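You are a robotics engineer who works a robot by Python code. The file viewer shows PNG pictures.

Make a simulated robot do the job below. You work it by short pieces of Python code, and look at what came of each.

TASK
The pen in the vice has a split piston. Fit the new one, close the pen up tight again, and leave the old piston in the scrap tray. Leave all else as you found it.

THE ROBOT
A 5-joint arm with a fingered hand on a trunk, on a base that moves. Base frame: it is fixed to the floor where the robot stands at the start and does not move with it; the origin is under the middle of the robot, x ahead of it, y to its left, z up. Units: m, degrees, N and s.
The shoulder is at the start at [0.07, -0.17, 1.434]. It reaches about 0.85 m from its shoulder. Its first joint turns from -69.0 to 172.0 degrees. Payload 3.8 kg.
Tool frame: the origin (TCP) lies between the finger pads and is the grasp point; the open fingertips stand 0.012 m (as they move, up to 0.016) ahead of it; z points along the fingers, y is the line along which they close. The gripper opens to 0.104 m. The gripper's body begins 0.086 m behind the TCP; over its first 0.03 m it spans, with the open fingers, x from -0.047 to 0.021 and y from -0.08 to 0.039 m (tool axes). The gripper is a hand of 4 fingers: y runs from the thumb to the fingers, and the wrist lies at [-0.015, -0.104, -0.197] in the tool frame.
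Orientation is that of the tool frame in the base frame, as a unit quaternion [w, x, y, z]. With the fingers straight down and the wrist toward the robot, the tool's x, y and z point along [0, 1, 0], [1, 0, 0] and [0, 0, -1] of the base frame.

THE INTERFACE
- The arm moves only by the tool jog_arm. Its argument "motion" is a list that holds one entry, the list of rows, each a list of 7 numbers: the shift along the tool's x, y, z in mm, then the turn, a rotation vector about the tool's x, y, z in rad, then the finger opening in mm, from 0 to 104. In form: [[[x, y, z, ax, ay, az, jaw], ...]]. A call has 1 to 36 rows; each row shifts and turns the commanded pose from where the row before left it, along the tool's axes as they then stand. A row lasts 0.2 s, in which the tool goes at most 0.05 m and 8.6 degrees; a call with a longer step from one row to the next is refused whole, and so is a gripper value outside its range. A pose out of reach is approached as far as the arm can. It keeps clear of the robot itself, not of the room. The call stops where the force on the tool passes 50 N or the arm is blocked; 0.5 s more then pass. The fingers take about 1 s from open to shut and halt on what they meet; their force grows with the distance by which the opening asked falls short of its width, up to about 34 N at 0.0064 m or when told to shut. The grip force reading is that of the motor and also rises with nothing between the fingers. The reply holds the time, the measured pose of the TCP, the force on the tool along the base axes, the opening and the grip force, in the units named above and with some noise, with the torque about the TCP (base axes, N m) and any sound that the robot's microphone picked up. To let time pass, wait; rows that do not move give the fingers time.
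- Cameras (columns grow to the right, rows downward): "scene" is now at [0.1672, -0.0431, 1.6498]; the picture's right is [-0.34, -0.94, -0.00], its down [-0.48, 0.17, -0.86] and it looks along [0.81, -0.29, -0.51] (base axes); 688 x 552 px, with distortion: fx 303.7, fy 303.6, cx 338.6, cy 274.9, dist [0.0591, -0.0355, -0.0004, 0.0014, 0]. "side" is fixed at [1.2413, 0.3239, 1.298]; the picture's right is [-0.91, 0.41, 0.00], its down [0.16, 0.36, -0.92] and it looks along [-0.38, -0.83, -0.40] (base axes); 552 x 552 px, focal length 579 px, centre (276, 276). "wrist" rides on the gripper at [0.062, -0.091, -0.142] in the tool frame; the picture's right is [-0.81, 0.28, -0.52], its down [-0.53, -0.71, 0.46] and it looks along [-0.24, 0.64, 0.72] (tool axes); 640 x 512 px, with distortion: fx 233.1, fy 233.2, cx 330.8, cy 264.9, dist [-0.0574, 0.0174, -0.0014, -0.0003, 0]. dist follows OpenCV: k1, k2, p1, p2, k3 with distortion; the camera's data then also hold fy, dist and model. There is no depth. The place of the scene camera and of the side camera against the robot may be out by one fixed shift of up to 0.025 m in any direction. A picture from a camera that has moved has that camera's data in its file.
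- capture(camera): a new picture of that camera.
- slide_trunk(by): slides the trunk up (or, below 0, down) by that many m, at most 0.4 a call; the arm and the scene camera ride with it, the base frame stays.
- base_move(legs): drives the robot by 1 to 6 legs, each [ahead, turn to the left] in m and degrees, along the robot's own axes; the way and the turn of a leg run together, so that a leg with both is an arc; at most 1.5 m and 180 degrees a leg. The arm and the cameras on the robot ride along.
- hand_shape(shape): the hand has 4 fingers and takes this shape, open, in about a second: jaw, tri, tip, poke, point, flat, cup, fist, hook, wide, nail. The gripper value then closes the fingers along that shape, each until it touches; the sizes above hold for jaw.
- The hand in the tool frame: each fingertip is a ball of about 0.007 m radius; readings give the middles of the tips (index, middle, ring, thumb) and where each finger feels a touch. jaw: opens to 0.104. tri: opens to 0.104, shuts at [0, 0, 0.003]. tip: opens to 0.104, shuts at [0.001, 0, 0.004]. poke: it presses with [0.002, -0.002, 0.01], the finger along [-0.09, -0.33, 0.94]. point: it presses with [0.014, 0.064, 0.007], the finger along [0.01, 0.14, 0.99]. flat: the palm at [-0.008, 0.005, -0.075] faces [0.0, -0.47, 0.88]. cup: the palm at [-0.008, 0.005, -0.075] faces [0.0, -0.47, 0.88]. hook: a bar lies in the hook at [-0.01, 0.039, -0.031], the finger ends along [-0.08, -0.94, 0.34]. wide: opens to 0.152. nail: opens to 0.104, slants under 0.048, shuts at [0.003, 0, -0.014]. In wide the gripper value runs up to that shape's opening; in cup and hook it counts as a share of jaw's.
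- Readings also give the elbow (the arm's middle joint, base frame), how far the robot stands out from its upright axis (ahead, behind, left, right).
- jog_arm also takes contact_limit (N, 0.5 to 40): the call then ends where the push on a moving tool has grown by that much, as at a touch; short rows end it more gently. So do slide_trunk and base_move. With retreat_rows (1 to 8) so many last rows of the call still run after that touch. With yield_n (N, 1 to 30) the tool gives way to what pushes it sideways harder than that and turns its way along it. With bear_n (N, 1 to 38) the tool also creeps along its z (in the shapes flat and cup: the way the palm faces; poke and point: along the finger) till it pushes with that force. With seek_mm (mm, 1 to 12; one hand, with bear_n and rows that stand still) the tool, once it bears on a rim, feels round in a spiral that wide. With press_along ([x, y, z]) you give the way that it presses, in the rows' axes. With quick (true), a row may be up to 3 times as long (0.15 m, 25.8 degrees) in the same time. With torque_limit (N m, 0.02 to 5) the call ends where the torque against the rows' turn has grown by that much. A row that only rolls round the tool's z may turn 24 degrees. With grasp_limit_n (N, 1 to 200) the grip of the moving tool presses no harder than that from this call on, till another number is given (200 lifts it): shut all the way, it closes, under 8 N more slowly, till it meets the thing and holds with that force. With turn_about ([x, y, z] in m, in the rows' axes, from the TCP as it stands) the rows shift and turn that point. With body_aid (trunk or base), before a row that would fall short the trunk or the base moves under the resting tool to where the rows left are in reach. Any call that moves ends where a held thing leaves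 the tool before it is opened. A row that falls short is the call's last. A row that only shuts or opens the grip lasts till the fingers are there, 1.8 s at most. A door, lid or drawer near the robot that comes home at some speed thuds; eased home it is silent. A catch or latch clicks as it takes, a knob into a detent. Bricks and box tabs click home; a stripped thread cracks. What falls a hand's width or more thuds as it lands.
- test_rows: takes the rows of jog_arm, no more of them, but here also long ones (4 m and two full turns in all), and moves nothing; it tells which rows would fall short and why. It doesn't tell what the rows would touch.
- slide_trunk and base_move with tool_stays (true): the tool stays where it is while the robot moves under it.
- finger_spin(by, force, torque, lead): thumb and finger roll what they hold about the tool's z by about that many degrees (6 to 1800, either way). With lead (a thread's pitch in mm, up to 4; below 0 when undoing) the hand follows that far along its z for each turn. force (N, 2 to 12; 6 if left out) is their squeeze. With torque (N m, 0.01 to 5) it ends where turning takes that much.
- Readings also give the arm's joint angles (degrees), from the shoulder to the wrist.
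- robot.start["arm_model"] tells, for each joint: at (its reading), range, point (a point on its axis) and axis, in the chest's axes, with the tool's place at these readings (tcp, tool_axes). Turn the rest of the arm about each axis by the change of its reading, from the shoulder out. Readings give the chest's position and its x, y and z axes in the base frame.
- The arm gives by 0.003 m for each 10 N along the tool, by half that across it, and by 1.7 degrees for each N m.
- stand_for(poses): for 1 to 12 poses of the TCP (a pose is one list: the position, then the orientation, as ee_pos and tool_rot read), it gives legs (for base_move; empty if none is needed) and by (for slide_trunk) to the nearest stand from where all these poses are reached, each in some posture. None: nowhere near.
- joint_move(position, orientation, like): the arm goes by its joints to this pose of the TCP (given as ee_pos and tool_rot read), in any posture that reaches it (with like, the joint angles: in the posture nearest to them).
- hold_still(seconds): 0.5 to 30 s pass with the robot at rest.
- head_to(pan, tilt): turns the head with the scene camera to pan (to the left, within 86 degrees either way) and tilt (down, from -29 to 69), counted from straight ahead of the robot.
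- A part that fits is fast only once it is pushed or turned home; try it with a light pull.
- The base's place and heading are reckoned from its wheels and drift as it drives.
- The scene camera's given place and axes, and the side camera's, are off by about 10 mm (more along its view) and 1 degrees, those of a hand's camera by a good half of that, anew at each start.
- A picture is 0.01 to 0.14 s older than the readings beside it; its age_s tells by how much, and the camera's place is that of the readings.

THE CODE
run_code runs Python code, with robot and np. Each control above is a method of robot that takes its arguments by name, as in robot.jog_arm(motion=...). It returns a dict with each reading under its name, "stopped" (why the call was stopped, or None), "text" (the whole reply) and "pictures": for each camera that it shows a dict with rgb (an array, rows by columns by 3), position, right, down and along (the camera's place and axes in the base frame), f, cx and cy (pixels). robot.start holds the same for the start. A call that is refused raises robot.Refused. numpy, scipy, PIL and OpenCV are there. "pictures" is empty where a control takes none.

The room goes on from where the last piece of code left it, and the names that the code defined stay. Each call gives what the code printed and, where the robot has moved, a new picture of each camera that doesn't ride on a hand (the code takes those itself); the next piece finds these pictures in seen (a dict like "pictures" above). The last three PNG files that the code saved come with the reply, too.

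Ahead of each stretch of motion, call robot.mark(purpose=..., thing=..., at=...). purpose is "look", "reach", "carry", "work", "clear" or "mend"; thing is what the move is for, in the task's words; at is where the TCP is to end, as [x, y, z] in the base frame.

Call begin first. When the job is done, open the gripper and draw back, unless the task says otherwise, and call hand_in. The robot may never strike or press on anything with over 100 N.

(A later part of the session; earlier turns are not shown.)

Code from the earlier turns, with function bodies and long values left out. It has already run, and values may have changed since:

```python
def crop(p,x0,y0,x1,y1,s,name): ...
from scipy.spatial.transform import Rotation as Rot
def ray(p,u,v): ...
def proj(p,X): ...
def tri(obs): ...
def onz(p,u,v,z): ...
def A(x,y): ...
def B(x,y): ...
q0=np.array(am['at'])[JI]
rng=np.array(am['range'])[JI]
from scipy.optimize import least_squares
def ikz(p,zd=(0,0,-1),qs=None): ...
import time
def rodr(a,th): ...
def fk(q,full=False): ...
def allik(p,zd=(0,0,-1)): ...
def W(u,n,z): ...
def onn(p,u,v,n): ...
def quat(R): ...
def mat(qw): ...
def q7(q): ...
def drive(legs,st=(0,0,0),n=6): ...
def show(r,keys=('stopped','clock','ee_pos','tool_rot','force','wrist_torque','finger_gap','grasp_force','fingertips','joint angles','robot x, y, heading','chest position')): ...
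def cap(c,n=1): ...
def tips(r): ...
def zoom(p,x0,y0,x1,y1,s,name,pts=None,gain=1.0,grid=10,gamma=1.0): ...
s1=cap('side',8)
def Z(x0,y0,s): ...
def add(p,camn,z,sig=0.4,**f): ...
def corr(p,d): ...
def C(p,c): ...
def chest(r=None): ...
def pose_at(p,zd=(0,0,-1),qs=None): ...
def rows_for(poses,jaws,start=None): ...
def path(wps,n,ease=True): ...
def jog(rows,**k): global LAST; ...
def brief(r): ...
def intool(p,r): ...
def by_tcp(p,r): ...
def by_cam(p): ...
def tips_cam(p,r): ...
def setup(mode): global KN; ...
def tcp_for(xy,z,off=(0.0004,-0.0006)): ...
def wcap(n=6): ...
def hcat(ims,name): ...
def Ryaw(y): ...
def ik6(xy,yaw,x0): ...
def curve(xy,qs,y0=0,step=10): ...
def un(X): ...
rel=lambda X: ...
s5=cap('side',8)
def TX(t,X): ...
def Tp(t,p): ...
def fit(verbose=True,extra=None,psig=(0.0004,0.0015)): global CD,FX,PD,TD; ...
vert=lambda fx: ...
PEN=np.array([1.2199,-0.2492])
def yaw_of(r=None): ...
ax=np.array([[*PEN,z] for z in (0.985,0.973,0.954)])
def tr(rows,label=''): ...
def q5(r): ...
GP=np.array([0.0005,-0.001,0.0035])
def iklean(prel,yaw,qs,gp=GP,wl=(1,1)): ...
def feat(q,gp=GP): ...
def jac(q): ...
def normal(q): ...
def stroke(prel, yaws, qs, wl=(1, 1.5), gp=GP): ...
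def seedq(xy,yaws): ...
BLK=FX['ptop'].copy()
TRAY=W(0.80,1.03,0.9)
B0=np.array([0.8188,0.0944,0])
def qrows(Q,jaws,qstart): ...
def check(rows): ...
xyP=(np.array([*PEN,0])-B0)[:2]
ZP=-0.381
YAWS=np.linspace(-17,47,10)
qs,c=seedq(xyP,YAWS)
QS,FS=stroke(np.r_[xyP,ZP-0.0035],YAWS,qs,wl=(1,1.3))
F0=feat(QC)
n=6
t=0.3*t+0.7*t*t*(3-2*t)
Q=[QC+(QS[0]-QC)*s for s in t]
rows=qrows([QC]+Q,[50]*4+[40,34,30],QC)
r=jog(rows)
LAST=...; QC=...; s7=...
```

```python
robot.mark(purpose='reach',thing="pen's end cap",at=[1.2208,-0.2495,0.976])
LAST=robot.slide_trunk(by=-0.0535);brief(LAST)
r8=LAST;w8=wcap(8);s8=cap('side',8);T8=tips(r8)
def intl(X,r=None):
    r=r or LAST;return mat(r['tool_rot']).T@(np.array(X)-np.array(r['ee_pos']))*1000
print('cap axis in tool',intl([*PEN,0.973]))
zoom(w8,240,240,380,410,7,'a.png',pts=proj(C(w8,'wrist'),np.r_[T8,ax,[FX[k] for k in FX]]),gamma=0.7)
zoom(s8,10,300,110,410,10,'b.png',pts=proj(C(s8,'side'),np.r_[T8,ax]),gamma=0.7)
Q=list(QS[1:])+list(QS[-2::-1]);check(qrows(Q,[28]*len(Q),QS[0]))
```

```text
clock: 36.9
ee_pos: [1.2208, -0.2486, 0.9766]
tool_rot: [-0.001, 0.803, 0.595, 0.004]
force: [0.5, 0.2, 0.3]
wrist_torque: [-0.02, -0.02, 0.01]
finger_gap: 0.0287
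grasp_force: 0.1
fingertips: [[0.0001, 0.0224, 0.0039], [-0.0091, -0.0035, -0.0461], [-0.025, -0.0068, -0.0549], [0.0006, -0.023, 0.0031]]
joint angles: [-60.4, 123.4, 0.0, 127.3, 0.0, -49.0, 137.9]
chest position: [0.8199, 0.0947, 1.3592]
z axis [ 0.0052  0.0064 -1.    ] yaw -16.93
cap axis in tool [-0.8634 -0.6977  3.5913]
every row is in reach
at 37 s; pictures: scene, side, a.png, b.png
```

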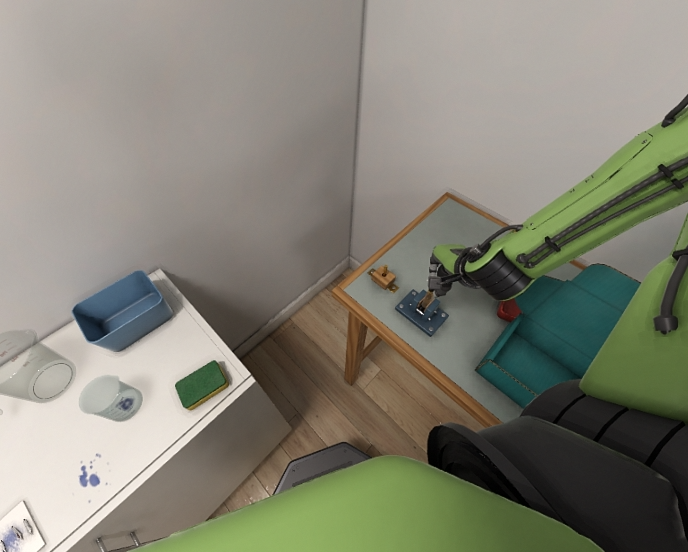

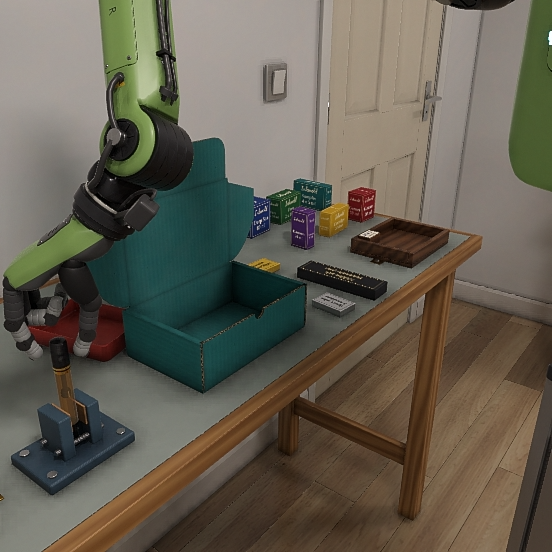

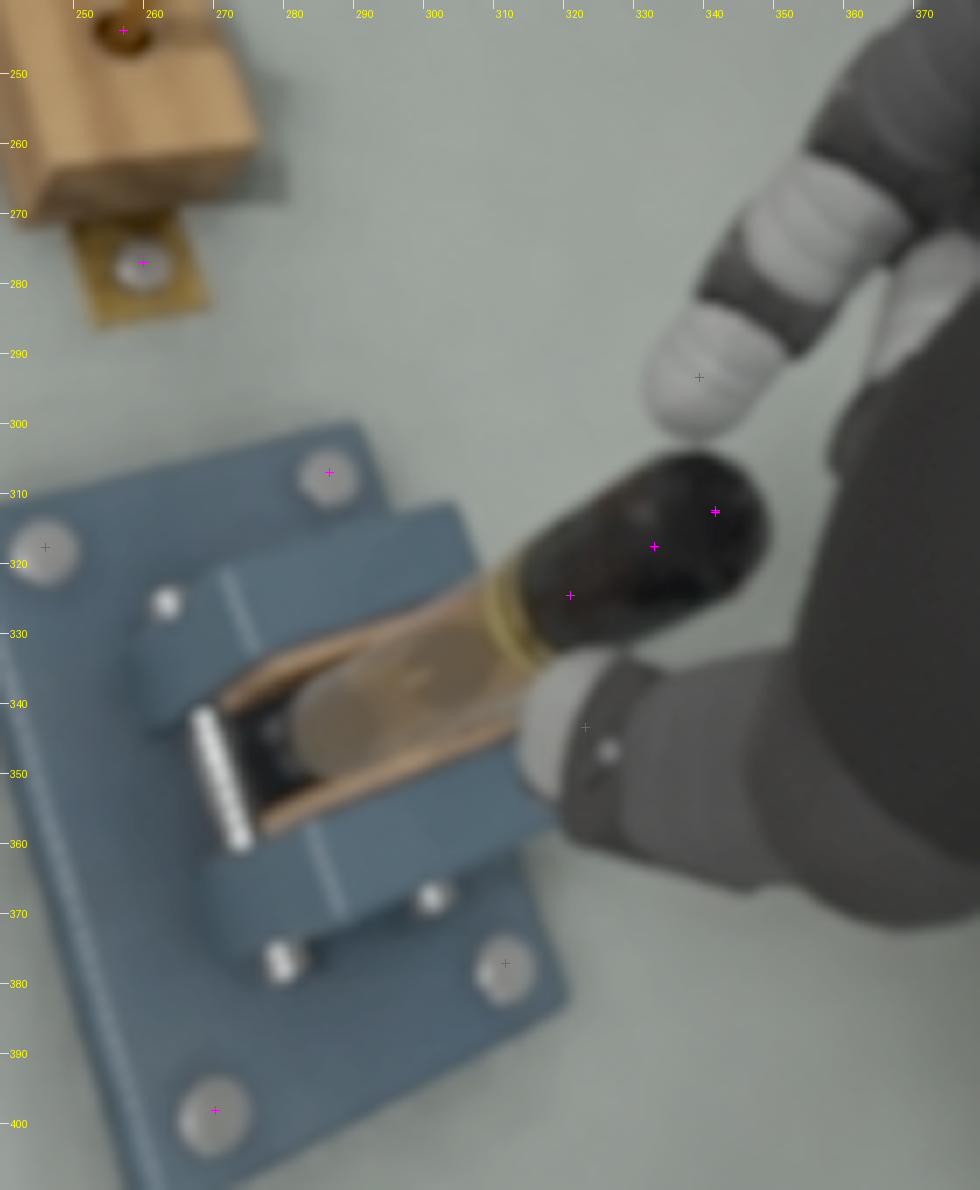

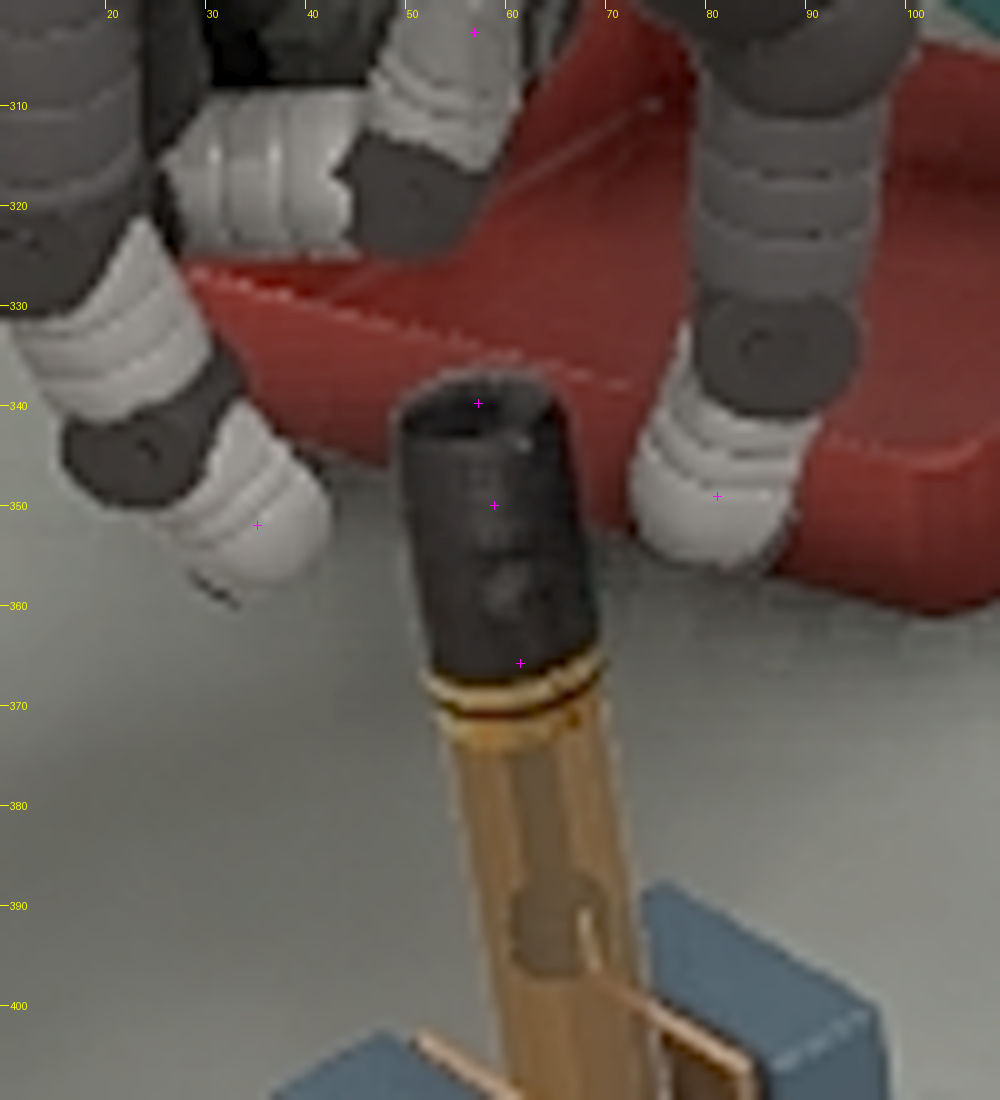

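```python
def sub(Q,yaws,ys):
    from scipy.interpolate import CubicSpline
    return CubicSpline(yaws,Q)(ys)
def model_of(X,r=None,q=None):
    # a base-frame point in my model's chest frame, tied to the present reading
    r=r or LAST;q=QC if q is None else q
    P,R=fk(q);return P+(np.array(X)-np.array(r['ee_pos']))
GPm=model_of([PEN[0]-0.0001,PEN[1]-0.0003,0.973]);print(GPm)
YAWS=np.linspace(-17,47,17)
QS,FS=stroke(GPm,YAWS,sub(QS,np.linspace(-17,47,len(QS)),YAWS),wl=(1,1.3),gp=np.array([0.0004,-0.0007,0.0035]))
print(np.c_[QS,FS].round(1))
robot.mark(purpose='work',thing="pen's end cap",at=[1.2204,-0.2499,0.9765])
rows=qrows([QS[0],QS[0]],[28,0],QC);check(rows)
r=jog(rows,grasp_limit_n=20);QC=QS[0].copy();brief(r)
```

```text
[ 0.4009 -0.3453 -0.3846]
[[-60.1 122.5 127.4 -49.3 136.9  -0.    0.   -0.  -17.    0.3   0.6]
 [-58.6 120.5 126.5 -45.5 131.2  -0.   -0.    0.  -13.   -0.1  -0.3]
 [-57.2 118.2 125.5 -41.6 125.6  -0.   -0.    0.   -9.   -0.1  -1. ]
 [-55.8 115.8 124.5 -37.6 120.   -0.   -0.    0.   -5.    0.1  -1.3]
 [-54.4 113.3 123.4 -33.6 114.4  -0.   -0.    0.   -1.    0.4  -1.3]
 [-53.2 110.9 122.4 -30.  108.9  -0.   -0.    0.    3.    0.6  -1. ]
 [-52.1 108.9 121.5 -26.8 103.5  -0.   -0.    0.    7.    0.4  -0.4]
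 [-51.3 107.3 120.8 -24.1  98.4   0.    0.   -0.   11.   -0.3   0.2]
 [-50.7 106.2 120.2 -21.8  93.6   0.    0.   -0.   15.   -1.3   0.6]
 [-50.3 105.5 119.7 -19.9  89.    0.    0.   -0.   19.   -2.7   1. ]
 [-50.  104.9 119.4 -18.2  84.5   0.    0.   -0.   22.9  -4.2   1.2]
 [-49.7 104.2 118.6 -15.6  80.2   0.2   0.1  -0.3  26.9  -5.2   1.6]
 [-49.9 104.8 111.9  -0.6  81.8   0.2   0.1  -0.2  31.1   1.9   2.3]
 [-51.  108.  110.9   1.6  80.9  -0.   -0.    0.   35.    1.2   0.5]
 [-51.6 109.8 110.6   2.7  78.3  -0.   -0.    0.   39.   -0.3  -0.5]
 [-52.1 111.1 110.3   3.9  75.2  -0.   -0.    0.   43.   -1.7  -1.2]
 [-52.5 112.4 109.9   5.2  72.2  -0.   -0.    0.   46.9  -2.9  -1.9]]
every row is in reach
clock: 38.6
ee_pos: [1.221, -0.2505, 0.9761]
tool_rot: [-0.001, 0.803, 0.595, 0.004]
force: [-0.4, -0.7, 0.0]
wrist_torque: [-0.01, -0.02, 0.0]
finger_gap: 0.012
grasp_force: 14.7
fingertips: [[0.0013, 0.0115, 0.0034], [-0.0092, -0.0037, -0.052], [-0.0249, -0.0068, -0.0598], [0.0001, -0.0149, 0.0031]]
touch: [[0.0013, 0.0065, 0.0041], -, -, [0.0015, -0.0104, 0.0032]]
joint angles: [-60.2, 122.8, 0.0, 127.2, 0.0, -48.8, 137.3]
joints allow a turn about the tool's z of: [0.0, 0.0]
chest position: [0.82, 0.0943, 1.3592]
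z axis [ 0.0052  0.0064 -1.    ] yaw -16.93
at 39 s; pictures: scene, side
```

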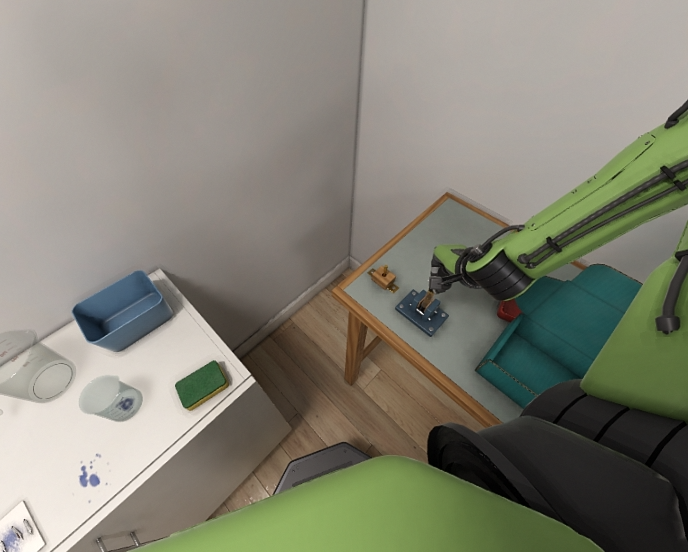

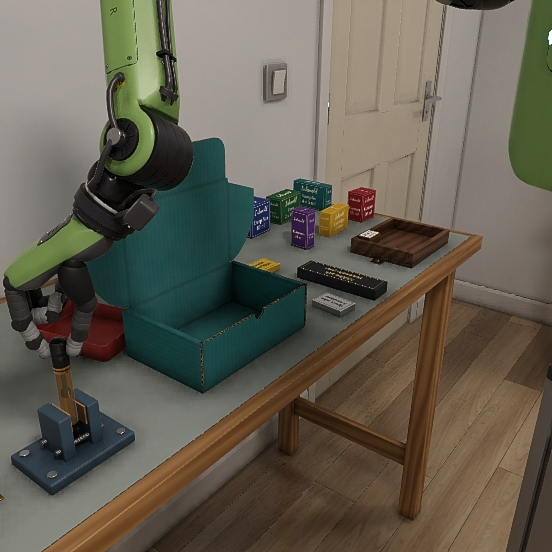

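```python
GPT=np.array([0.0008,-0.0014,0.0035])
def stroke(prel,yaws,qs,wl=(1,1.3),gp=GPT,wp=4,ws=0.8,rise=0.0,fix0=None):
    n=len(yaws);yaws=np.array(yaws)
    def f(x):
        Q=x.reshape(n,5);out=[]
        for q,y in zip(Q,yaws):
            F=feat(q,gp);out+=[*((F[:3]-prel*1000-[0,0,rise*(y-yaws[0])/360])*wp),(F[3]-y)*3,F[4]*wl[0],F[5]*wl[1]]
        if fix0 is not None: out+=list((Q[0]-fix0)*20)
        return np.r_[out,ws*np.diff(Q,2,axis=0).ravel()]
    lo=np.tile(rng[:,0]+1,n);hi=np.tile(rng[:,1]-1,n)
    s=least_squares(f,np.clip(np.ravel(qs),lo+.01,hi-.01),bounds=(lo,hi),max_nfev=60)
    Q=s.x.reshape(n,5);F=np.array([feat(q,gp) for q in Q]);F[:,:3]-=prel*1000
    return Q,F
P,R=fk(QC);GPm=P+R@GPT
Q1,F1=stroke(GPm,YAWS,np.linspace(QS[0],QS[-1],17),fix0=QC)
print(np.c_[Q1,F1].round(1))
check(qrows(Q1[1:],[0]*16,QC))
log=[]
for i in (1,2):
    r=jog(qrows([Q1[i]],[0],QC),torque_limit=0.35);QC=Q1[i].copy()
    print(round(yaw_of(),1),r['stopped'],r['ee_pos'],r['force'],r['wrist_torque'],r['grasp_force'],r.get('touch'),[l for l in r['text'].split('\n') if 'sound' in l or 'reach' in l or 'heard' in l])
    if r['stopped']: break
```

```text
[[-60.1 122.5 127.4 -49.3 136.9  -0.    0.   -0.  -17.    0.3   0.6]
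 [-58.6 120.4 126.5 -45.4 131.2  -0.   -0.    0.  -13.    0.   -0.3]
 [-57.2 118.2 125.5 -41.5 125.6  -0.   -0.    0.   -9.    0.   -1. ]
 [-55.8 115.8 124.5 -37.5 120.   -0.   -0.    0.   -5.    0.2  -1.3]
 [-54.5 113.5 123.4 -33.7 114.5  -0.   -0.    0.1  -1.    0.4  -1.3]
 [-53.3 111.2 122.4 -30.1 109.1  -0.   -0.    0.    3.    0.5  -1.1]
 [-52.3 109.3 121.5 -26.8 103.9  -0.   -0.    0.    7.    0.3  -0.6]
 [-51.4 107.7 120.7 -24.   98.9  -0.   -0.    0.   11.   -0.2  -0. ]
 [-50.8 106.4 120.  -21.4  94.    0.    0.   -0.   15.   -1.    0.5]
 [-50.3 105.4 119.2 -18.7  89.5   0.1   0.1  -0.2  18.9  -1.8   1. ]
 [-50.  104.9 117.8 -14.8  85.9   0.5   0.3  -0.6  23.   -1.9   1.4]
 [-50.  105.  115.6  -9.2  83.4   0.7   0.4  -0.9  27.   -0.9   1.6]
 [-50.3 106.  113.3  -3.7  81.7   0.5   0.3  -0.6  31.1   0.1   1.4]
 [-50.9 107.7 111.9  -0.2  80.    0.1   0.   -0.1  35.    0.1   0.7]
 [-51.5 109.6 111.1   1.9  77.8  -0.1  -0.1   0.1  39.   -0.8  -0.3]
 [-52.1 111.2 110.6   3.4  75.3  -0.2  -0.1   0.2  42.9  -1.8  -1.2]
 [-52.6 112.8 110.    5.   72.6  -0.2  -0.1   0.2  46.8  -2.8  -2.1]]
every row is in reach
-12.9 None [1.2203, -0.2518, 0.9762] [-1.8, -2.3, 1.4] [0.0, -0.02, -0.08] 19.6 [[0.0028, 0.0069, 0.0046], None, None, [0.0026, -0.0105, 0.0036]] []
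-8.9 None [1.2205, -0.2513, 0.9762] [-1.1, -2.1, 0.7] [0.01, -0.04, -0.03] 20.4 [[0.0022, 0.0076, 0.0037], None, None, [0.0015, -0.0101, 0.0036]] []
at 40 s; pictures: scene, side
```

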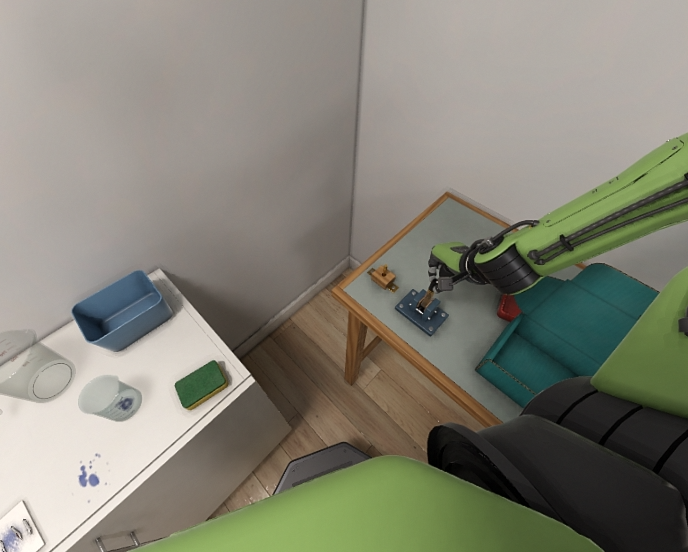

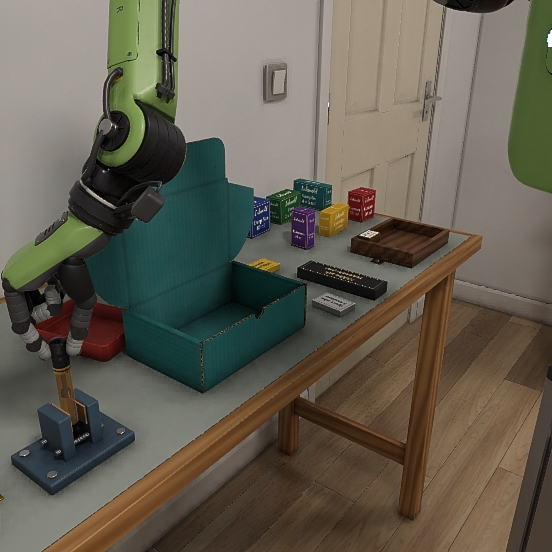

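```python
def line(r):
    print(round(yaw_of(r),1),r['stopped'],r['ee_pos'],r['force'],r['wrist_torque'],r['grasp_force'],r['finger_gap'],r.get('touch'),{k:v for k,v in r.items() if k not in('stopped','text','clock','ee_pos','tool_rot','force','wrist_torque','finger_gap','grasp_force','shape','fingertips','joint angles','elbow','trunk travel left (down, up)','robot x, y, heading','stands out','chest position','chest axes','head pan, tilt','pictures','touch',"joints allow a turn about the tool's z of")})
for idx in ([3,4],[5,6,7],[8,10,11,12,14,16]):
    r=jog(qrows(Q1[idx],[0]*len(idx),QC),torque_limit=0.35);line(r)
    if r['stopped']: break
    QC=Q1[idx[-1]].copy()
print(r['joint angles'],QC)
r9=LAST;s9=cap('side',8);w9=wcap()
hcat([zoom(s8,35,325,85,405,12,None,gamma=0.7),zoom(s9,35,325,85,405,12,None,gamma=0.7)],'b.png')
zoom(w9,240,240,380,410,7,'a.png',pts=proj(C(w9,'wrist'),np.r_[tips(r9),ax,[FX[k] for k in FX]]),gamma=0.7)
```

```text
-1.0 None [1.222, -0.2518, 0.9773] [-2.0, -4.1, -0.8] [-0.05, -0.04, -0.06] 19.9 0.0113 [[0.0021, 0.007, 0.0043], None, None, [0.0033, -0.0096, 0.0039]] {}
11.0 None [1.2205, -0.2484, 0.9762] [-1.2, 1.9, 0.1] [0.02, -0.03, -0.06] 19.7 0.011 [[0.0002, 0.008, 0.0034], None, None, [0.0011, -0.0096, 0.0035]] {}
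47.0 None [1.2152, -0.2438, 0.9768] [-7.4, 9.4, -0.1] [0.08, 0.0, -0.01] 19.9 0.0098 [[-0.001, 0.0034, 0.0035], None, None, [-0.0007, -0.0071, 0.0014]] {}
[-52.6, 112.2, 0.0, 110.6, 0.0, 5.4, 72.4] [-52.5928 112.7579 110.0209   5.0208  72.6407]
at 44 s; pictures: scene, side, b.png, a.png
```

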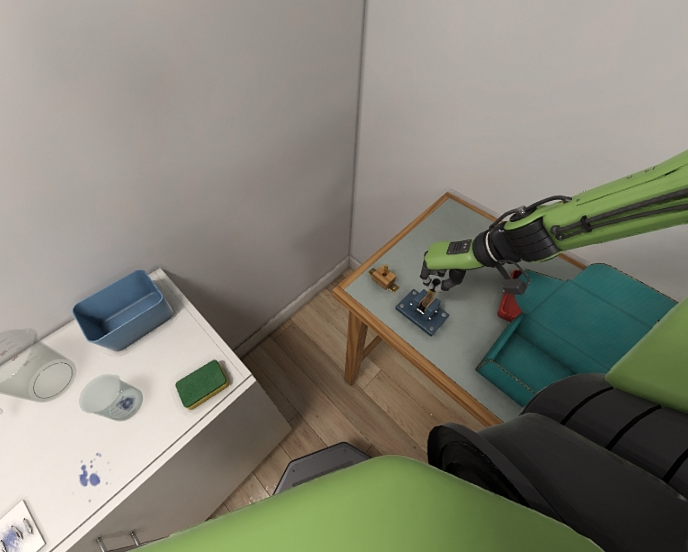

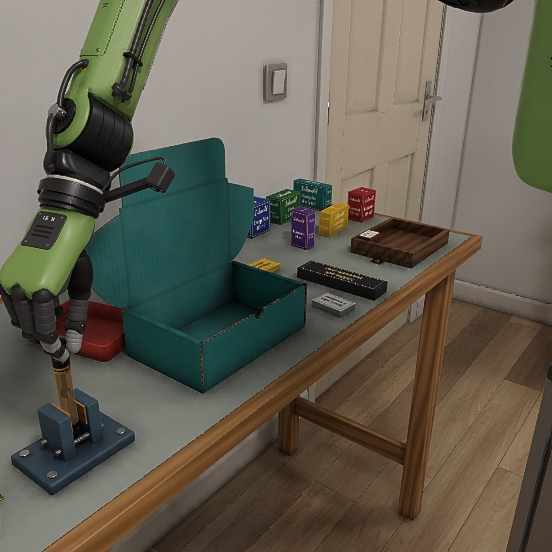

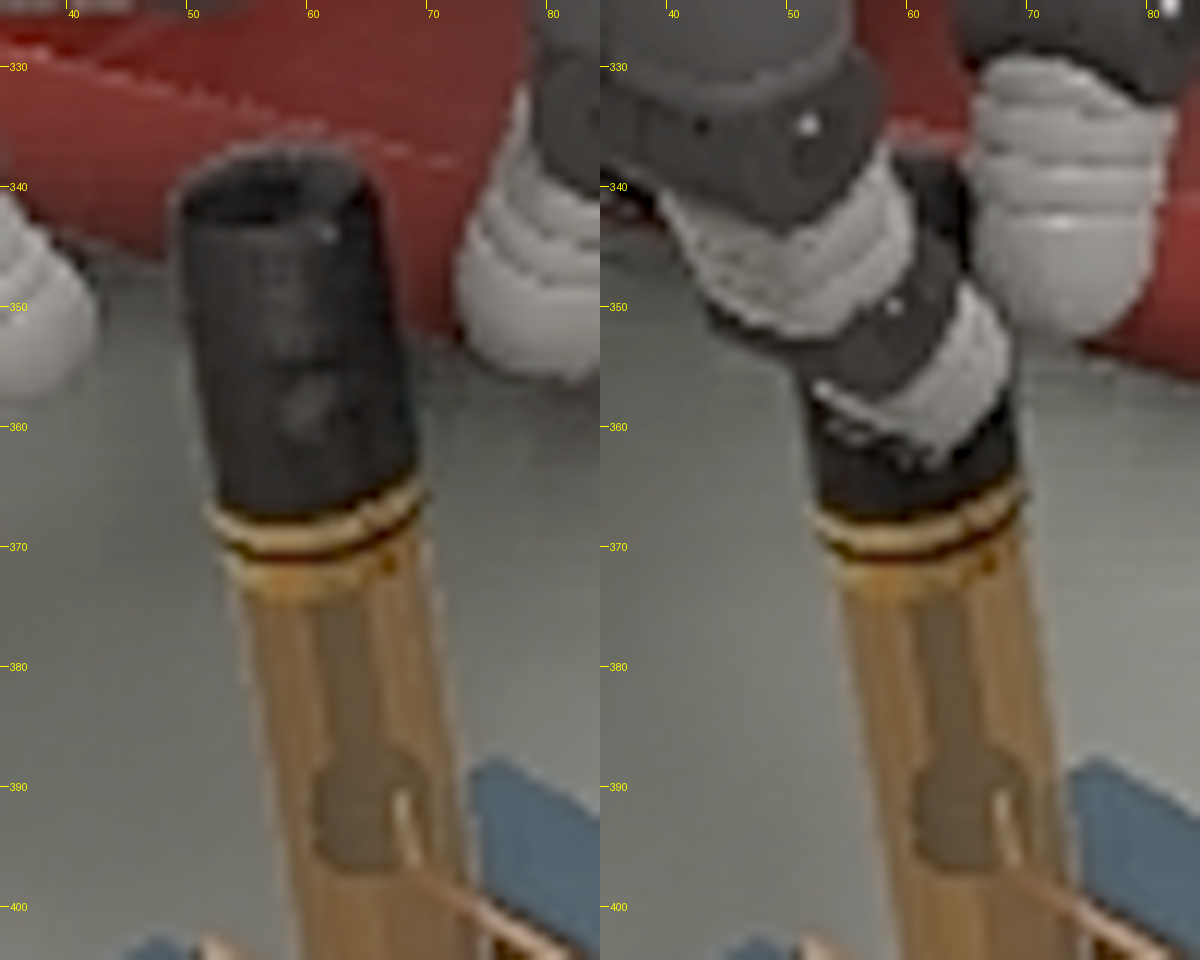

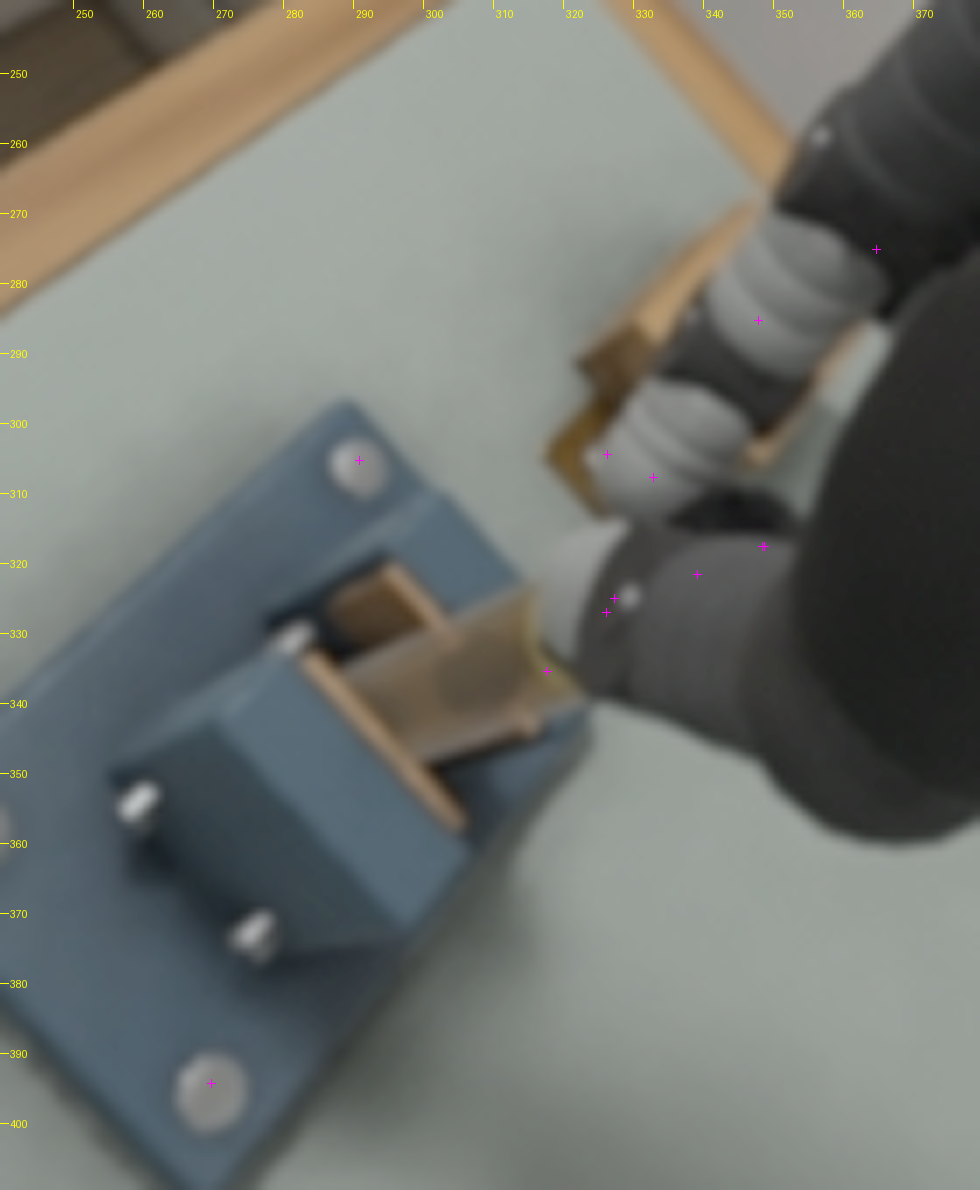

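```python
print(r9['text'])
print(feat(q5(r9),GPT)-feat(QC,GPT))
print('reading - fk',np.array(r9['ee_pos'])-chest(r9)[0]-chest(r9)[1]@fk(q5(r9))[0])
print('reading - fk at start',np.array(r8['ee_pos'])-chest(r8)[0]-chest(r8)[1]@fk(q5(r8))[0])
def prof(p):
    g=p['rgb'].astype(float);return (g[360:378,57:62,0]-g[360:378,57:62,2]*0.5).mean(1)
for p in (s1,s5,s7,s8,s9): print(prof(p).round(0))
```

```text
clock: 43.8
ee_pos: [1.2152, -0.2438, 0.9768]
tool_rot: [0.012, 0.366, 0.93, -0.02]
force: [-7.4, 9.4, -0.1]
wrist_torque: [0.08, 0.0, -0.01]
finger_gap: 0.0098
grasp_force: 19.9
shape: tip
fingertips: [[0.0021, 0.0066, 0.0031], [-0.0086, -0.0025, -0.0589], [-0.0247, -0.0038, -0.0666], [0.0027, -0.0098, 0.0014]]
touch: [[-0.001, 0.0034, 0.0035], -, -, [-0.0007, -0.0071, 0.0014]]
joint angles: [-52.6, 112.2, 0.0, 110.6, 0.0, 5.4, 72.4]
elbow: [1.0099, -0.3897, 1.4125]
joints allow a turn about the tool's z of: [30.0, 0.0]
trunk travel left (down, up): [-0.81, 0.13]
robot x, y, heading: [0.819, 0.0946, -0.3]
stands out: [0.452, 0.272, 0.309, 0.556]
chest position: [0.8168, 0.0965, 1.3574]
chest axes: [[1.0, 0.0003, 0.0012], [-0.0003, 1.0, -0.0013], [-0.0012, 0.0013, 1.0]]
head pan, tilt: [-17.9, 55.0]
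[-4.6019  5.2462 -0.636   0.3188  0.8441  0.4989]
reading - fk [ 0.0008 -0.001  -0.    ]
reading - fk at start [-0.0012  0.0002 -0.0007]
[17. 14. 11. 11. 12. 12. 13. 18. 36. 88. 82. 39. 88. 95. 91. 76. 73. 74.]
[17. 14. 11. 11. 11. 12. 13. 18. 36. 89. 83. 39. 87. 94. 89. 74. 70. 70.]
[17. 14. 11. 12. 12. 12. 13. 18. 35. 88. 82. 38. 87. 94. 88. 71. 67. 67.]
[16. 14. 11. 12. 12. 12. 13. 18. 35. 88. 82. 38. 87. 94. 87. 68. 64. 64.]
[39. 20. 11.  9.  6.  8.  9. 14. 33. 86. 80. 36. 84. 92. 87. 72. 69. 69.]
at 44 s; pictures: none, as the robot has not moved
```

```python
robot.mark(purpose='mend',thing="pen's end cap",at=[1.221,-0.250,0.995])
idx=[16,16,14,12,10,8,6,4,2,0]
rows=qrows(Q1[idx],[24,36]+[36]*8,QC)
assert check(rows)
r=jog(rows,grasp_limit_n=200);line(r);QC=Q1[0].copy()
assert not r['stopped']
LAST=robot.slide_trunk(by=0.018);line(LAST)
LAST=robot.hand_shape(shape='tri');brief(LAST)
s10=cap('side',8);w10=wcap();print(prof(s10).round(0))
zoom(s10,0,240,150,410,7,'b.png',pts=proj(C(s10,'side'),np.r_[tips(LAST),ax]),gamma=0.7)
```

```text
every row is in reach
-16.8 None [1.2208, -0.2511, 0.9785] [-0.4, 0.9, -0.5] [-0.02, -0.03, 0.01] 0.1 0.0352 None {}
-16.7 None [1.2208, -0.2516, 0.9939] [-0.3, -0.4, -0.4] [0.0, -0.04, 0.03] 0.0 0.0352 None {}
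clock: 50.8
ee_pos: [1.2222, -0.2511, 0.9945]
tool_rot: [0.001, 0.803, 0.597, 0.006]
force: [-0.7, -0.3, 0.6]
wrist_torque: [0.03, 0.02, 0.01]
finger_gap: 0.1009
grasp_force: 0.0
fingertips: [[0.0081, 0.0566, 0.0042], [-0.0096, 0.0541, 0.0045], [-0.0257, -0.0064, -0.0543], [-0.0003, -0.0588, 0.0014]]
joint angles: [-59.8, 122.3, 0.0, 127.5, 0.0, -49.1, 136.6]
chest position: [0.8184, 0.0959, 1.3742]
z axis [ 0.0108  0.0056 -0.9999] yaw -16.74
[16. 14. 11. 12. 12. 12. 13. 17. 34. 86. 80. 37. 86. 94. 88. 69. 65. 65.]
at 51 s; pictures: scene, side, b.png
```

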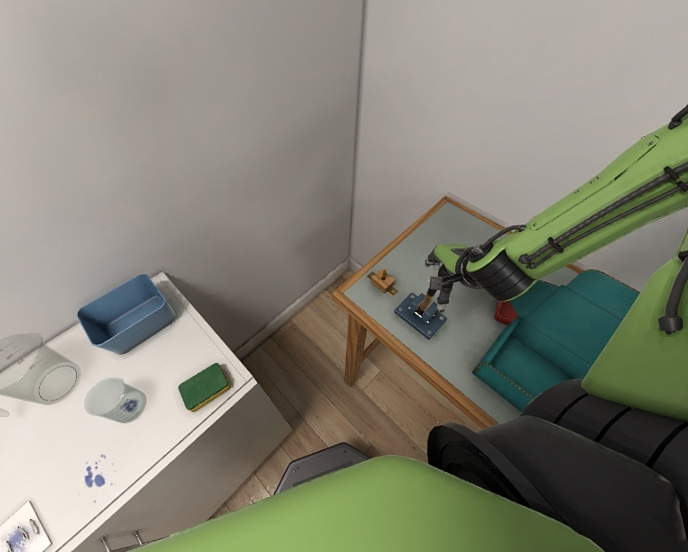

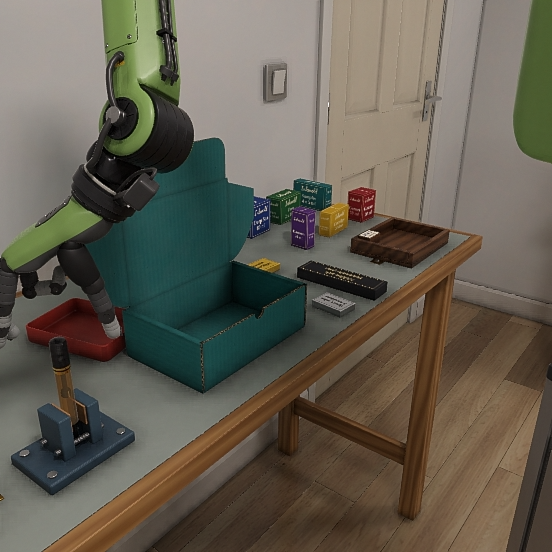

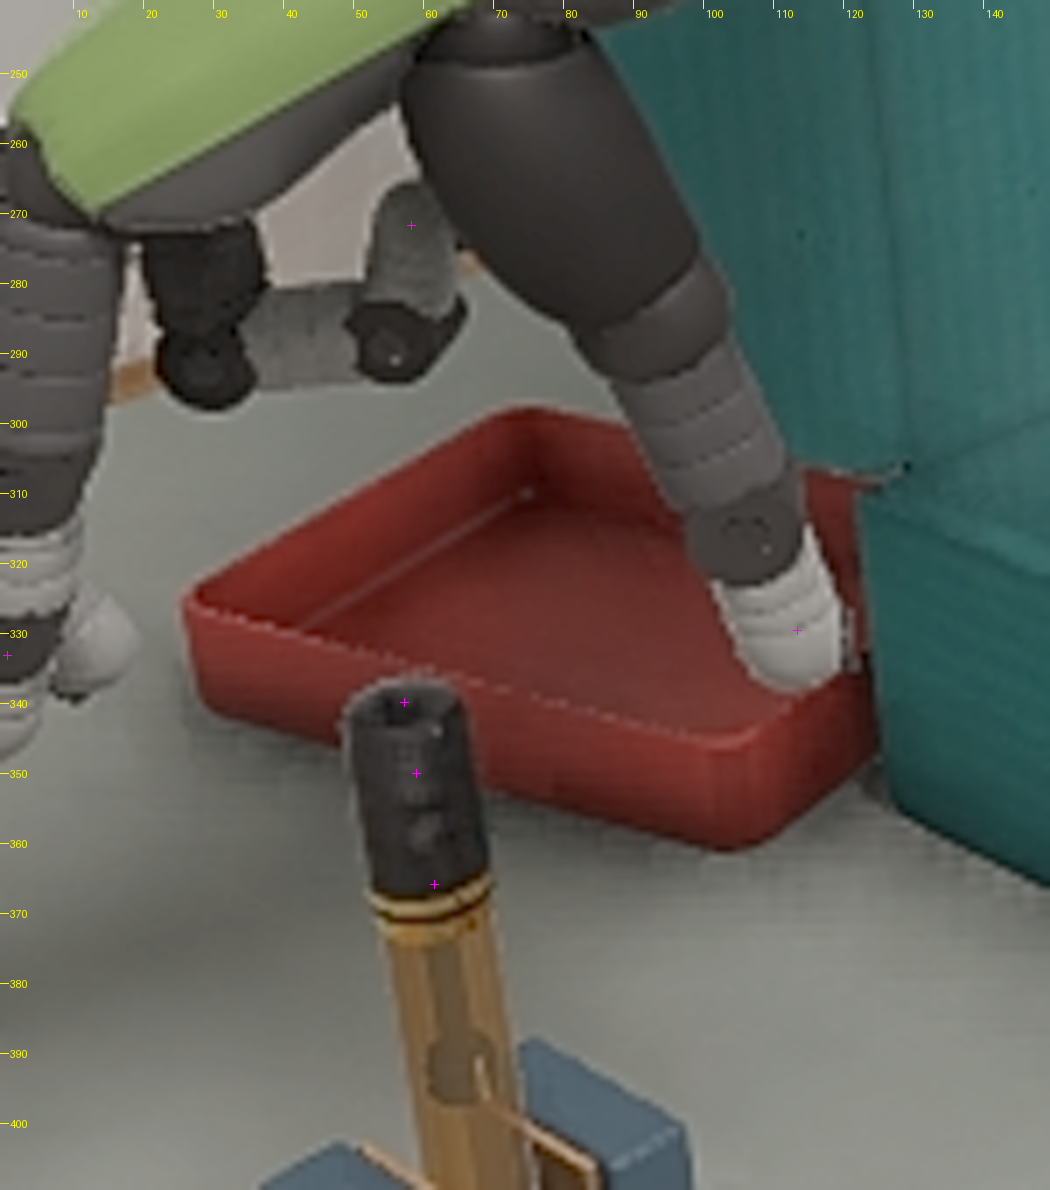

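```python
robot.mark(purpose='reach',thing="pen's end cap",at=[1.2198,-0.249,0.975])
LAST=robot.slide_trunk(by=-0.0185);line(LAST);print(intl([*PEN,0.972]),LAST['fingertips'],LAST['chest position'],LAST['joint angles'])
GPT=np.array([-0.0003,0.0,0.0035])
GPm=model_of([1.2198,-0.2490,0.97]);GPm[2]=-0.3865;print(GPm)
Q1,F1=stroke(GPm,YAWS,Q1,gp=GPT)
print(np.c_[Q1,F1].round(1))
rows=qrows([Q1[0],Q1[0],Q1[0]],[70,40,0],QC);assert check(rows)
r=jog(rows);QC=Q1[0].copy();brief(r);print(intl([*PEN,0.972]))
s11=cap('side',8);w11=wcap()
zoom(w11,270,270,370,370,10,'a.png',pts=proj(C(w11,'wrist'),np.r_[tips(r),ax]),gamma=0.7)
zoom(s11,10,300,110,410,10,'b.png',pts=proj(C(s11,'side'),np.r_[tips(r),ax]),gamma=0.7)
```

```text
-16.8 None [1.2206, -0.2503, 0.9754] [-0.1, 0.3, 0.3] [0.0, -0.02, 0.02] 0.1 0.098 None {}
[ 0.8269 -1.0143  3.3982] [[0.0081, 0.0571, 0.0032], [-0.0088, 0.0589, 0.0043], [-0.0257, -0.0064, -0.0543], [-0.0003, -0.0588, 0.0014]] [0.8192, 0.0954, 1.3577] [-60.1, 122.7, 0.0, 127.4, 0.0, -49.1, 137.1]
[ 0.4006 -0.3446 -0.3865]
[[-60.8 123.7 127.4 -49.6 138.   -0.    0.   -0.  -17.    0.1   0.3]
 [-59.3 121.6 126.5 -45.6 132.3  -0.   -0.    0.  -13.   -0.2  -0.7]
 [-57.8 119.3 125.4 -41.6 126.7  -0.   -0.    0.   -9.   -0.2  -1.5]
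 [-56.4 116.9 124.4 -37.5 121.1  -0.   -0.    0.1  -5.    0.1  -1.9]
 [-55.1 114.5 123.2 -33.4 115.6  -0.   -0.    0.1  -1.    0.5  -2. ]
 [-53.9 112.2 122.2 -29.6 110.2  -0.   -0.    0.1   3.    0.8  -1.8]
 [-52.8 110.1 121.1 -26.1 104.9  -0.   -0.    0.1   7.    0.8  -1.3]
 [-51.9 108.3 120.2 -22.9  99.8  -0.   -0.    0.1  11.    0.6  -0.7]
 [-51.2 106.8 119.4 -20.   95.   -0.   -0.    0.   15.    0.   -0. ]
 [-50.7 105.8 118.4 -17.   90.5   0.1   0.1  -0.1  19.   -0.6   0.6]
 [-50.4 105.3 117.2 -13.4  86.8   0.3   0.2  -0.4  23.   -0.8   1. ]
 [-50.4 105.4 115.4  -8.9  83.9   0.4   0.2  -0.5  27.   -0.5   1.1]
 [-50.7 106.4 113.7  -4.6  81.8   0.2   0.1  -0.3  31.   -0.3   0.9]
 [-51.2 107.9 112.5  -1.5  79.7   0.    0.   -0.   35.   -0.5   0.2]
 [-51.8 109.6 111.6   0.7  77.5  -0.1  -0.1   0.2  38.9  -1.3  -0.7]
 [-52.3 111.3 110.9   2.6  75.   -0.2  -0.1   0.2  42.9  -2.2  -1.6]
 [-52.9 112.9 110.3   4.4  72.5  -0.2  -0.1   0.3  46.8  -3.   -2.5]]
every row is in reach
clock: 57.5
ee_pos: [1.2216, -0.25, 0.975]
tool_rot: [0.001, 0.803, 0.595, 0.003]
force: [2.0, 0.4, 0.5]
mean force: [1.01, -0.16, 0.01]
wrist_torque: [-0.14, -0.1, -0.06]
finger_gap: 0.0069
grasp_force: 34.2
fingertips: [[0.0105, 0.0073, 0.0047], [-0.0077, 0.0089, 0.0044], [-0.0249, -0.0059, -0.0618], [0.0011, -0.0138, 0.0022]]
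touch: [[0.0062, 0.0049, 0.003], [-0.0051, 0.0057, 0.0066], -, [0.0013, -0.0097, 0.0019]]
joint angles: [-60.6, 123.6, 0.0, 127.4, 0.0, -49.4, 138.0]
joints allow a turn about the tool's z of: [0.0, 0.0]
chest position: [0.8193, 0.0942, 1.3578]
z axis [ 0.006  0.002 -1.   ] yaw -16.93
[ 0.2596 -1.8748  2.9913]
at 57 s; pictures: scene, side, a.png, b.png
```

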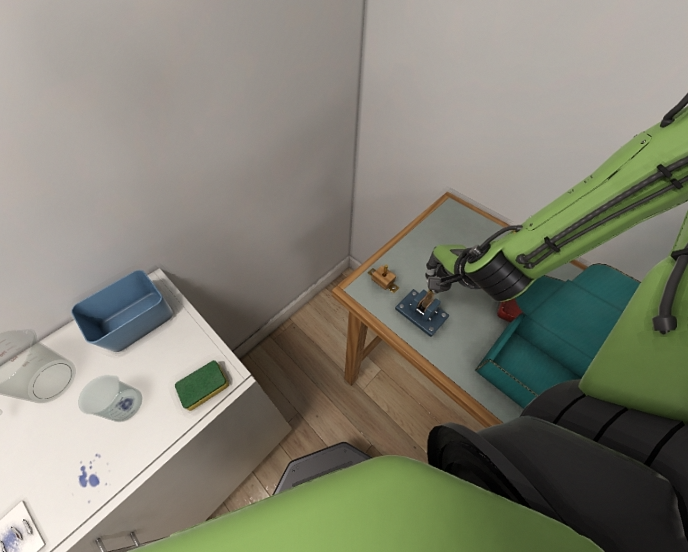

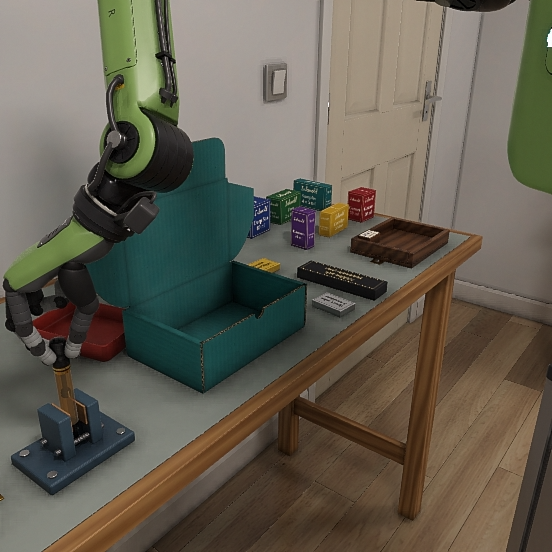

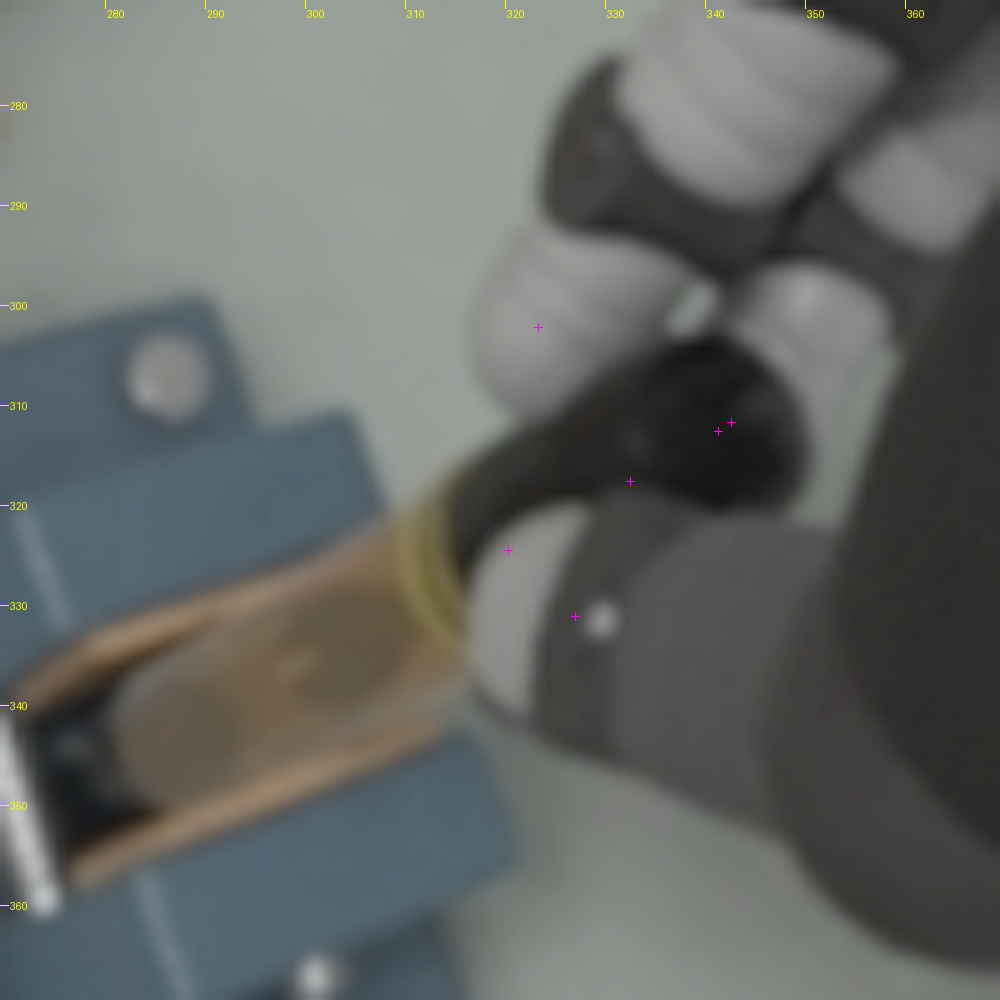

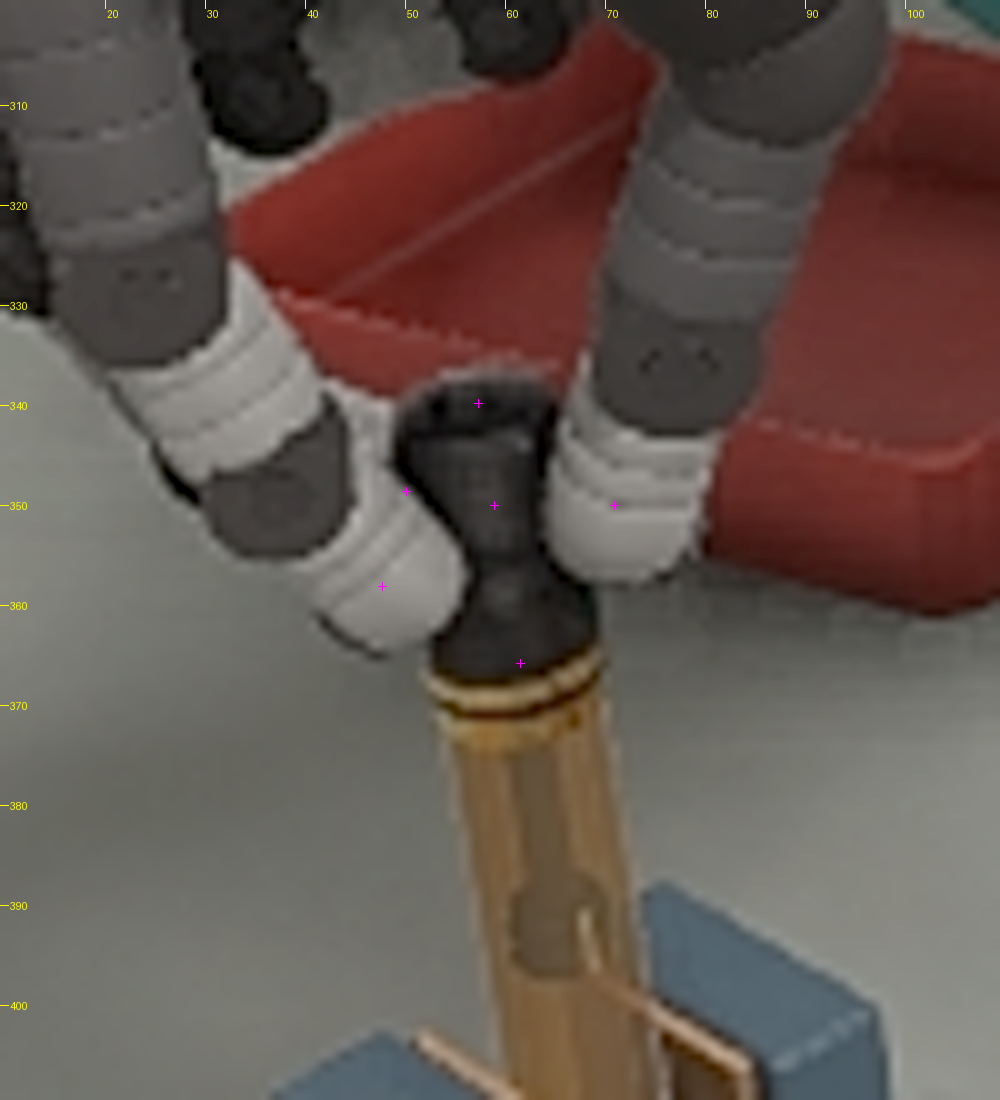

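```python
robot.mark(purpose='work',thing="pen's end cap",at=[1.2205,-0.249,0.975])
for idx in ([1,2],[3,4],[5,6,7]):
    r=jog(qrows(Q1[idx],[0]*len(idx),QC),torque_limit=0.6);line(r);print('   ',r['fingertips'][:2],r['fingertips'][3],intl([*PEN,0.972]))
    if r['stopped']: break
    QC=Q1[idx[-1]].copy()
    if np.hypot(*r['force'][:2])>8: break
s12=cap('side',8);print(prof(s11).round(0));print(prof(s12).round(0))
hcat([zoom(s11,35,325,85,405,12,None,gamma=0.7),zoom(s12,35,325,85,405,12,None,gamma=0.7)],'b.png')
```

```text
-9.1 None [1.2206, -0.2501, 0.9752] [2.8, 2.6, 0.0] [-0.04, -0.22, -0.05] 34.3 0.0068 [[0.0059, 0.0039, 0.0036], [-0.0064, 0.0059, 0.0083], None, [0.0007, -0.0101, 0.001]] {}
    [[0.0086, 0.0055, 0.0045], [-0.0108, 0.0086, 0.0035]] [0.0014, -0.0144, 0.001] [ 0.7707 -0.7553  3.2211]
-0.8 None [1.2214, -0.2501, 0.9746] [4.6, 2.3, -0.5] [-0.08, -0.16, -0.11] 34.1 0.0064 [[0.0071, 0.0039, 0.0038], [-0.0056, 0.0057, 0.0089], None, [0.0017, -0.0105, 0.0013]] {}
    [[0.01, 0.0072, 0.0045], [-0.0094, 0.0076, 0.0042]] [0.0037, -0.014, 0.001] [ 0.8384 -1.4342  2.6571]
11.3 None [1.2204, -0.248, 0.9766] [3.3, 4.2, 0.5] [0.0, -0.19, 0.0] 34.3 0.0061 [[0.0059, 0.0023, 0.0041], [-0.0077, 0.0062, 0.007], None, [-0.0011, -0.0093, 0.0007]] {}
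    [[0.0101, 0.0052, 0.0034], [-0.0104, 0.0087, 0.0033]] [0.0, -0.0145, 0.0008] [-1.1462 -0.7057  4.5868]
[14. 12. 10. 10. 12. 11. 12. 16. 35. 86. 80. 36. 83. 91. 85. 68. 64. 64.]
[60. 55. 45. 33. 20. 10. 10. 14. 30. 79. 72. 35. 86. 92. 87. 70. 67. 66.]
at 60 s; pictures: scene, side, b.png
```

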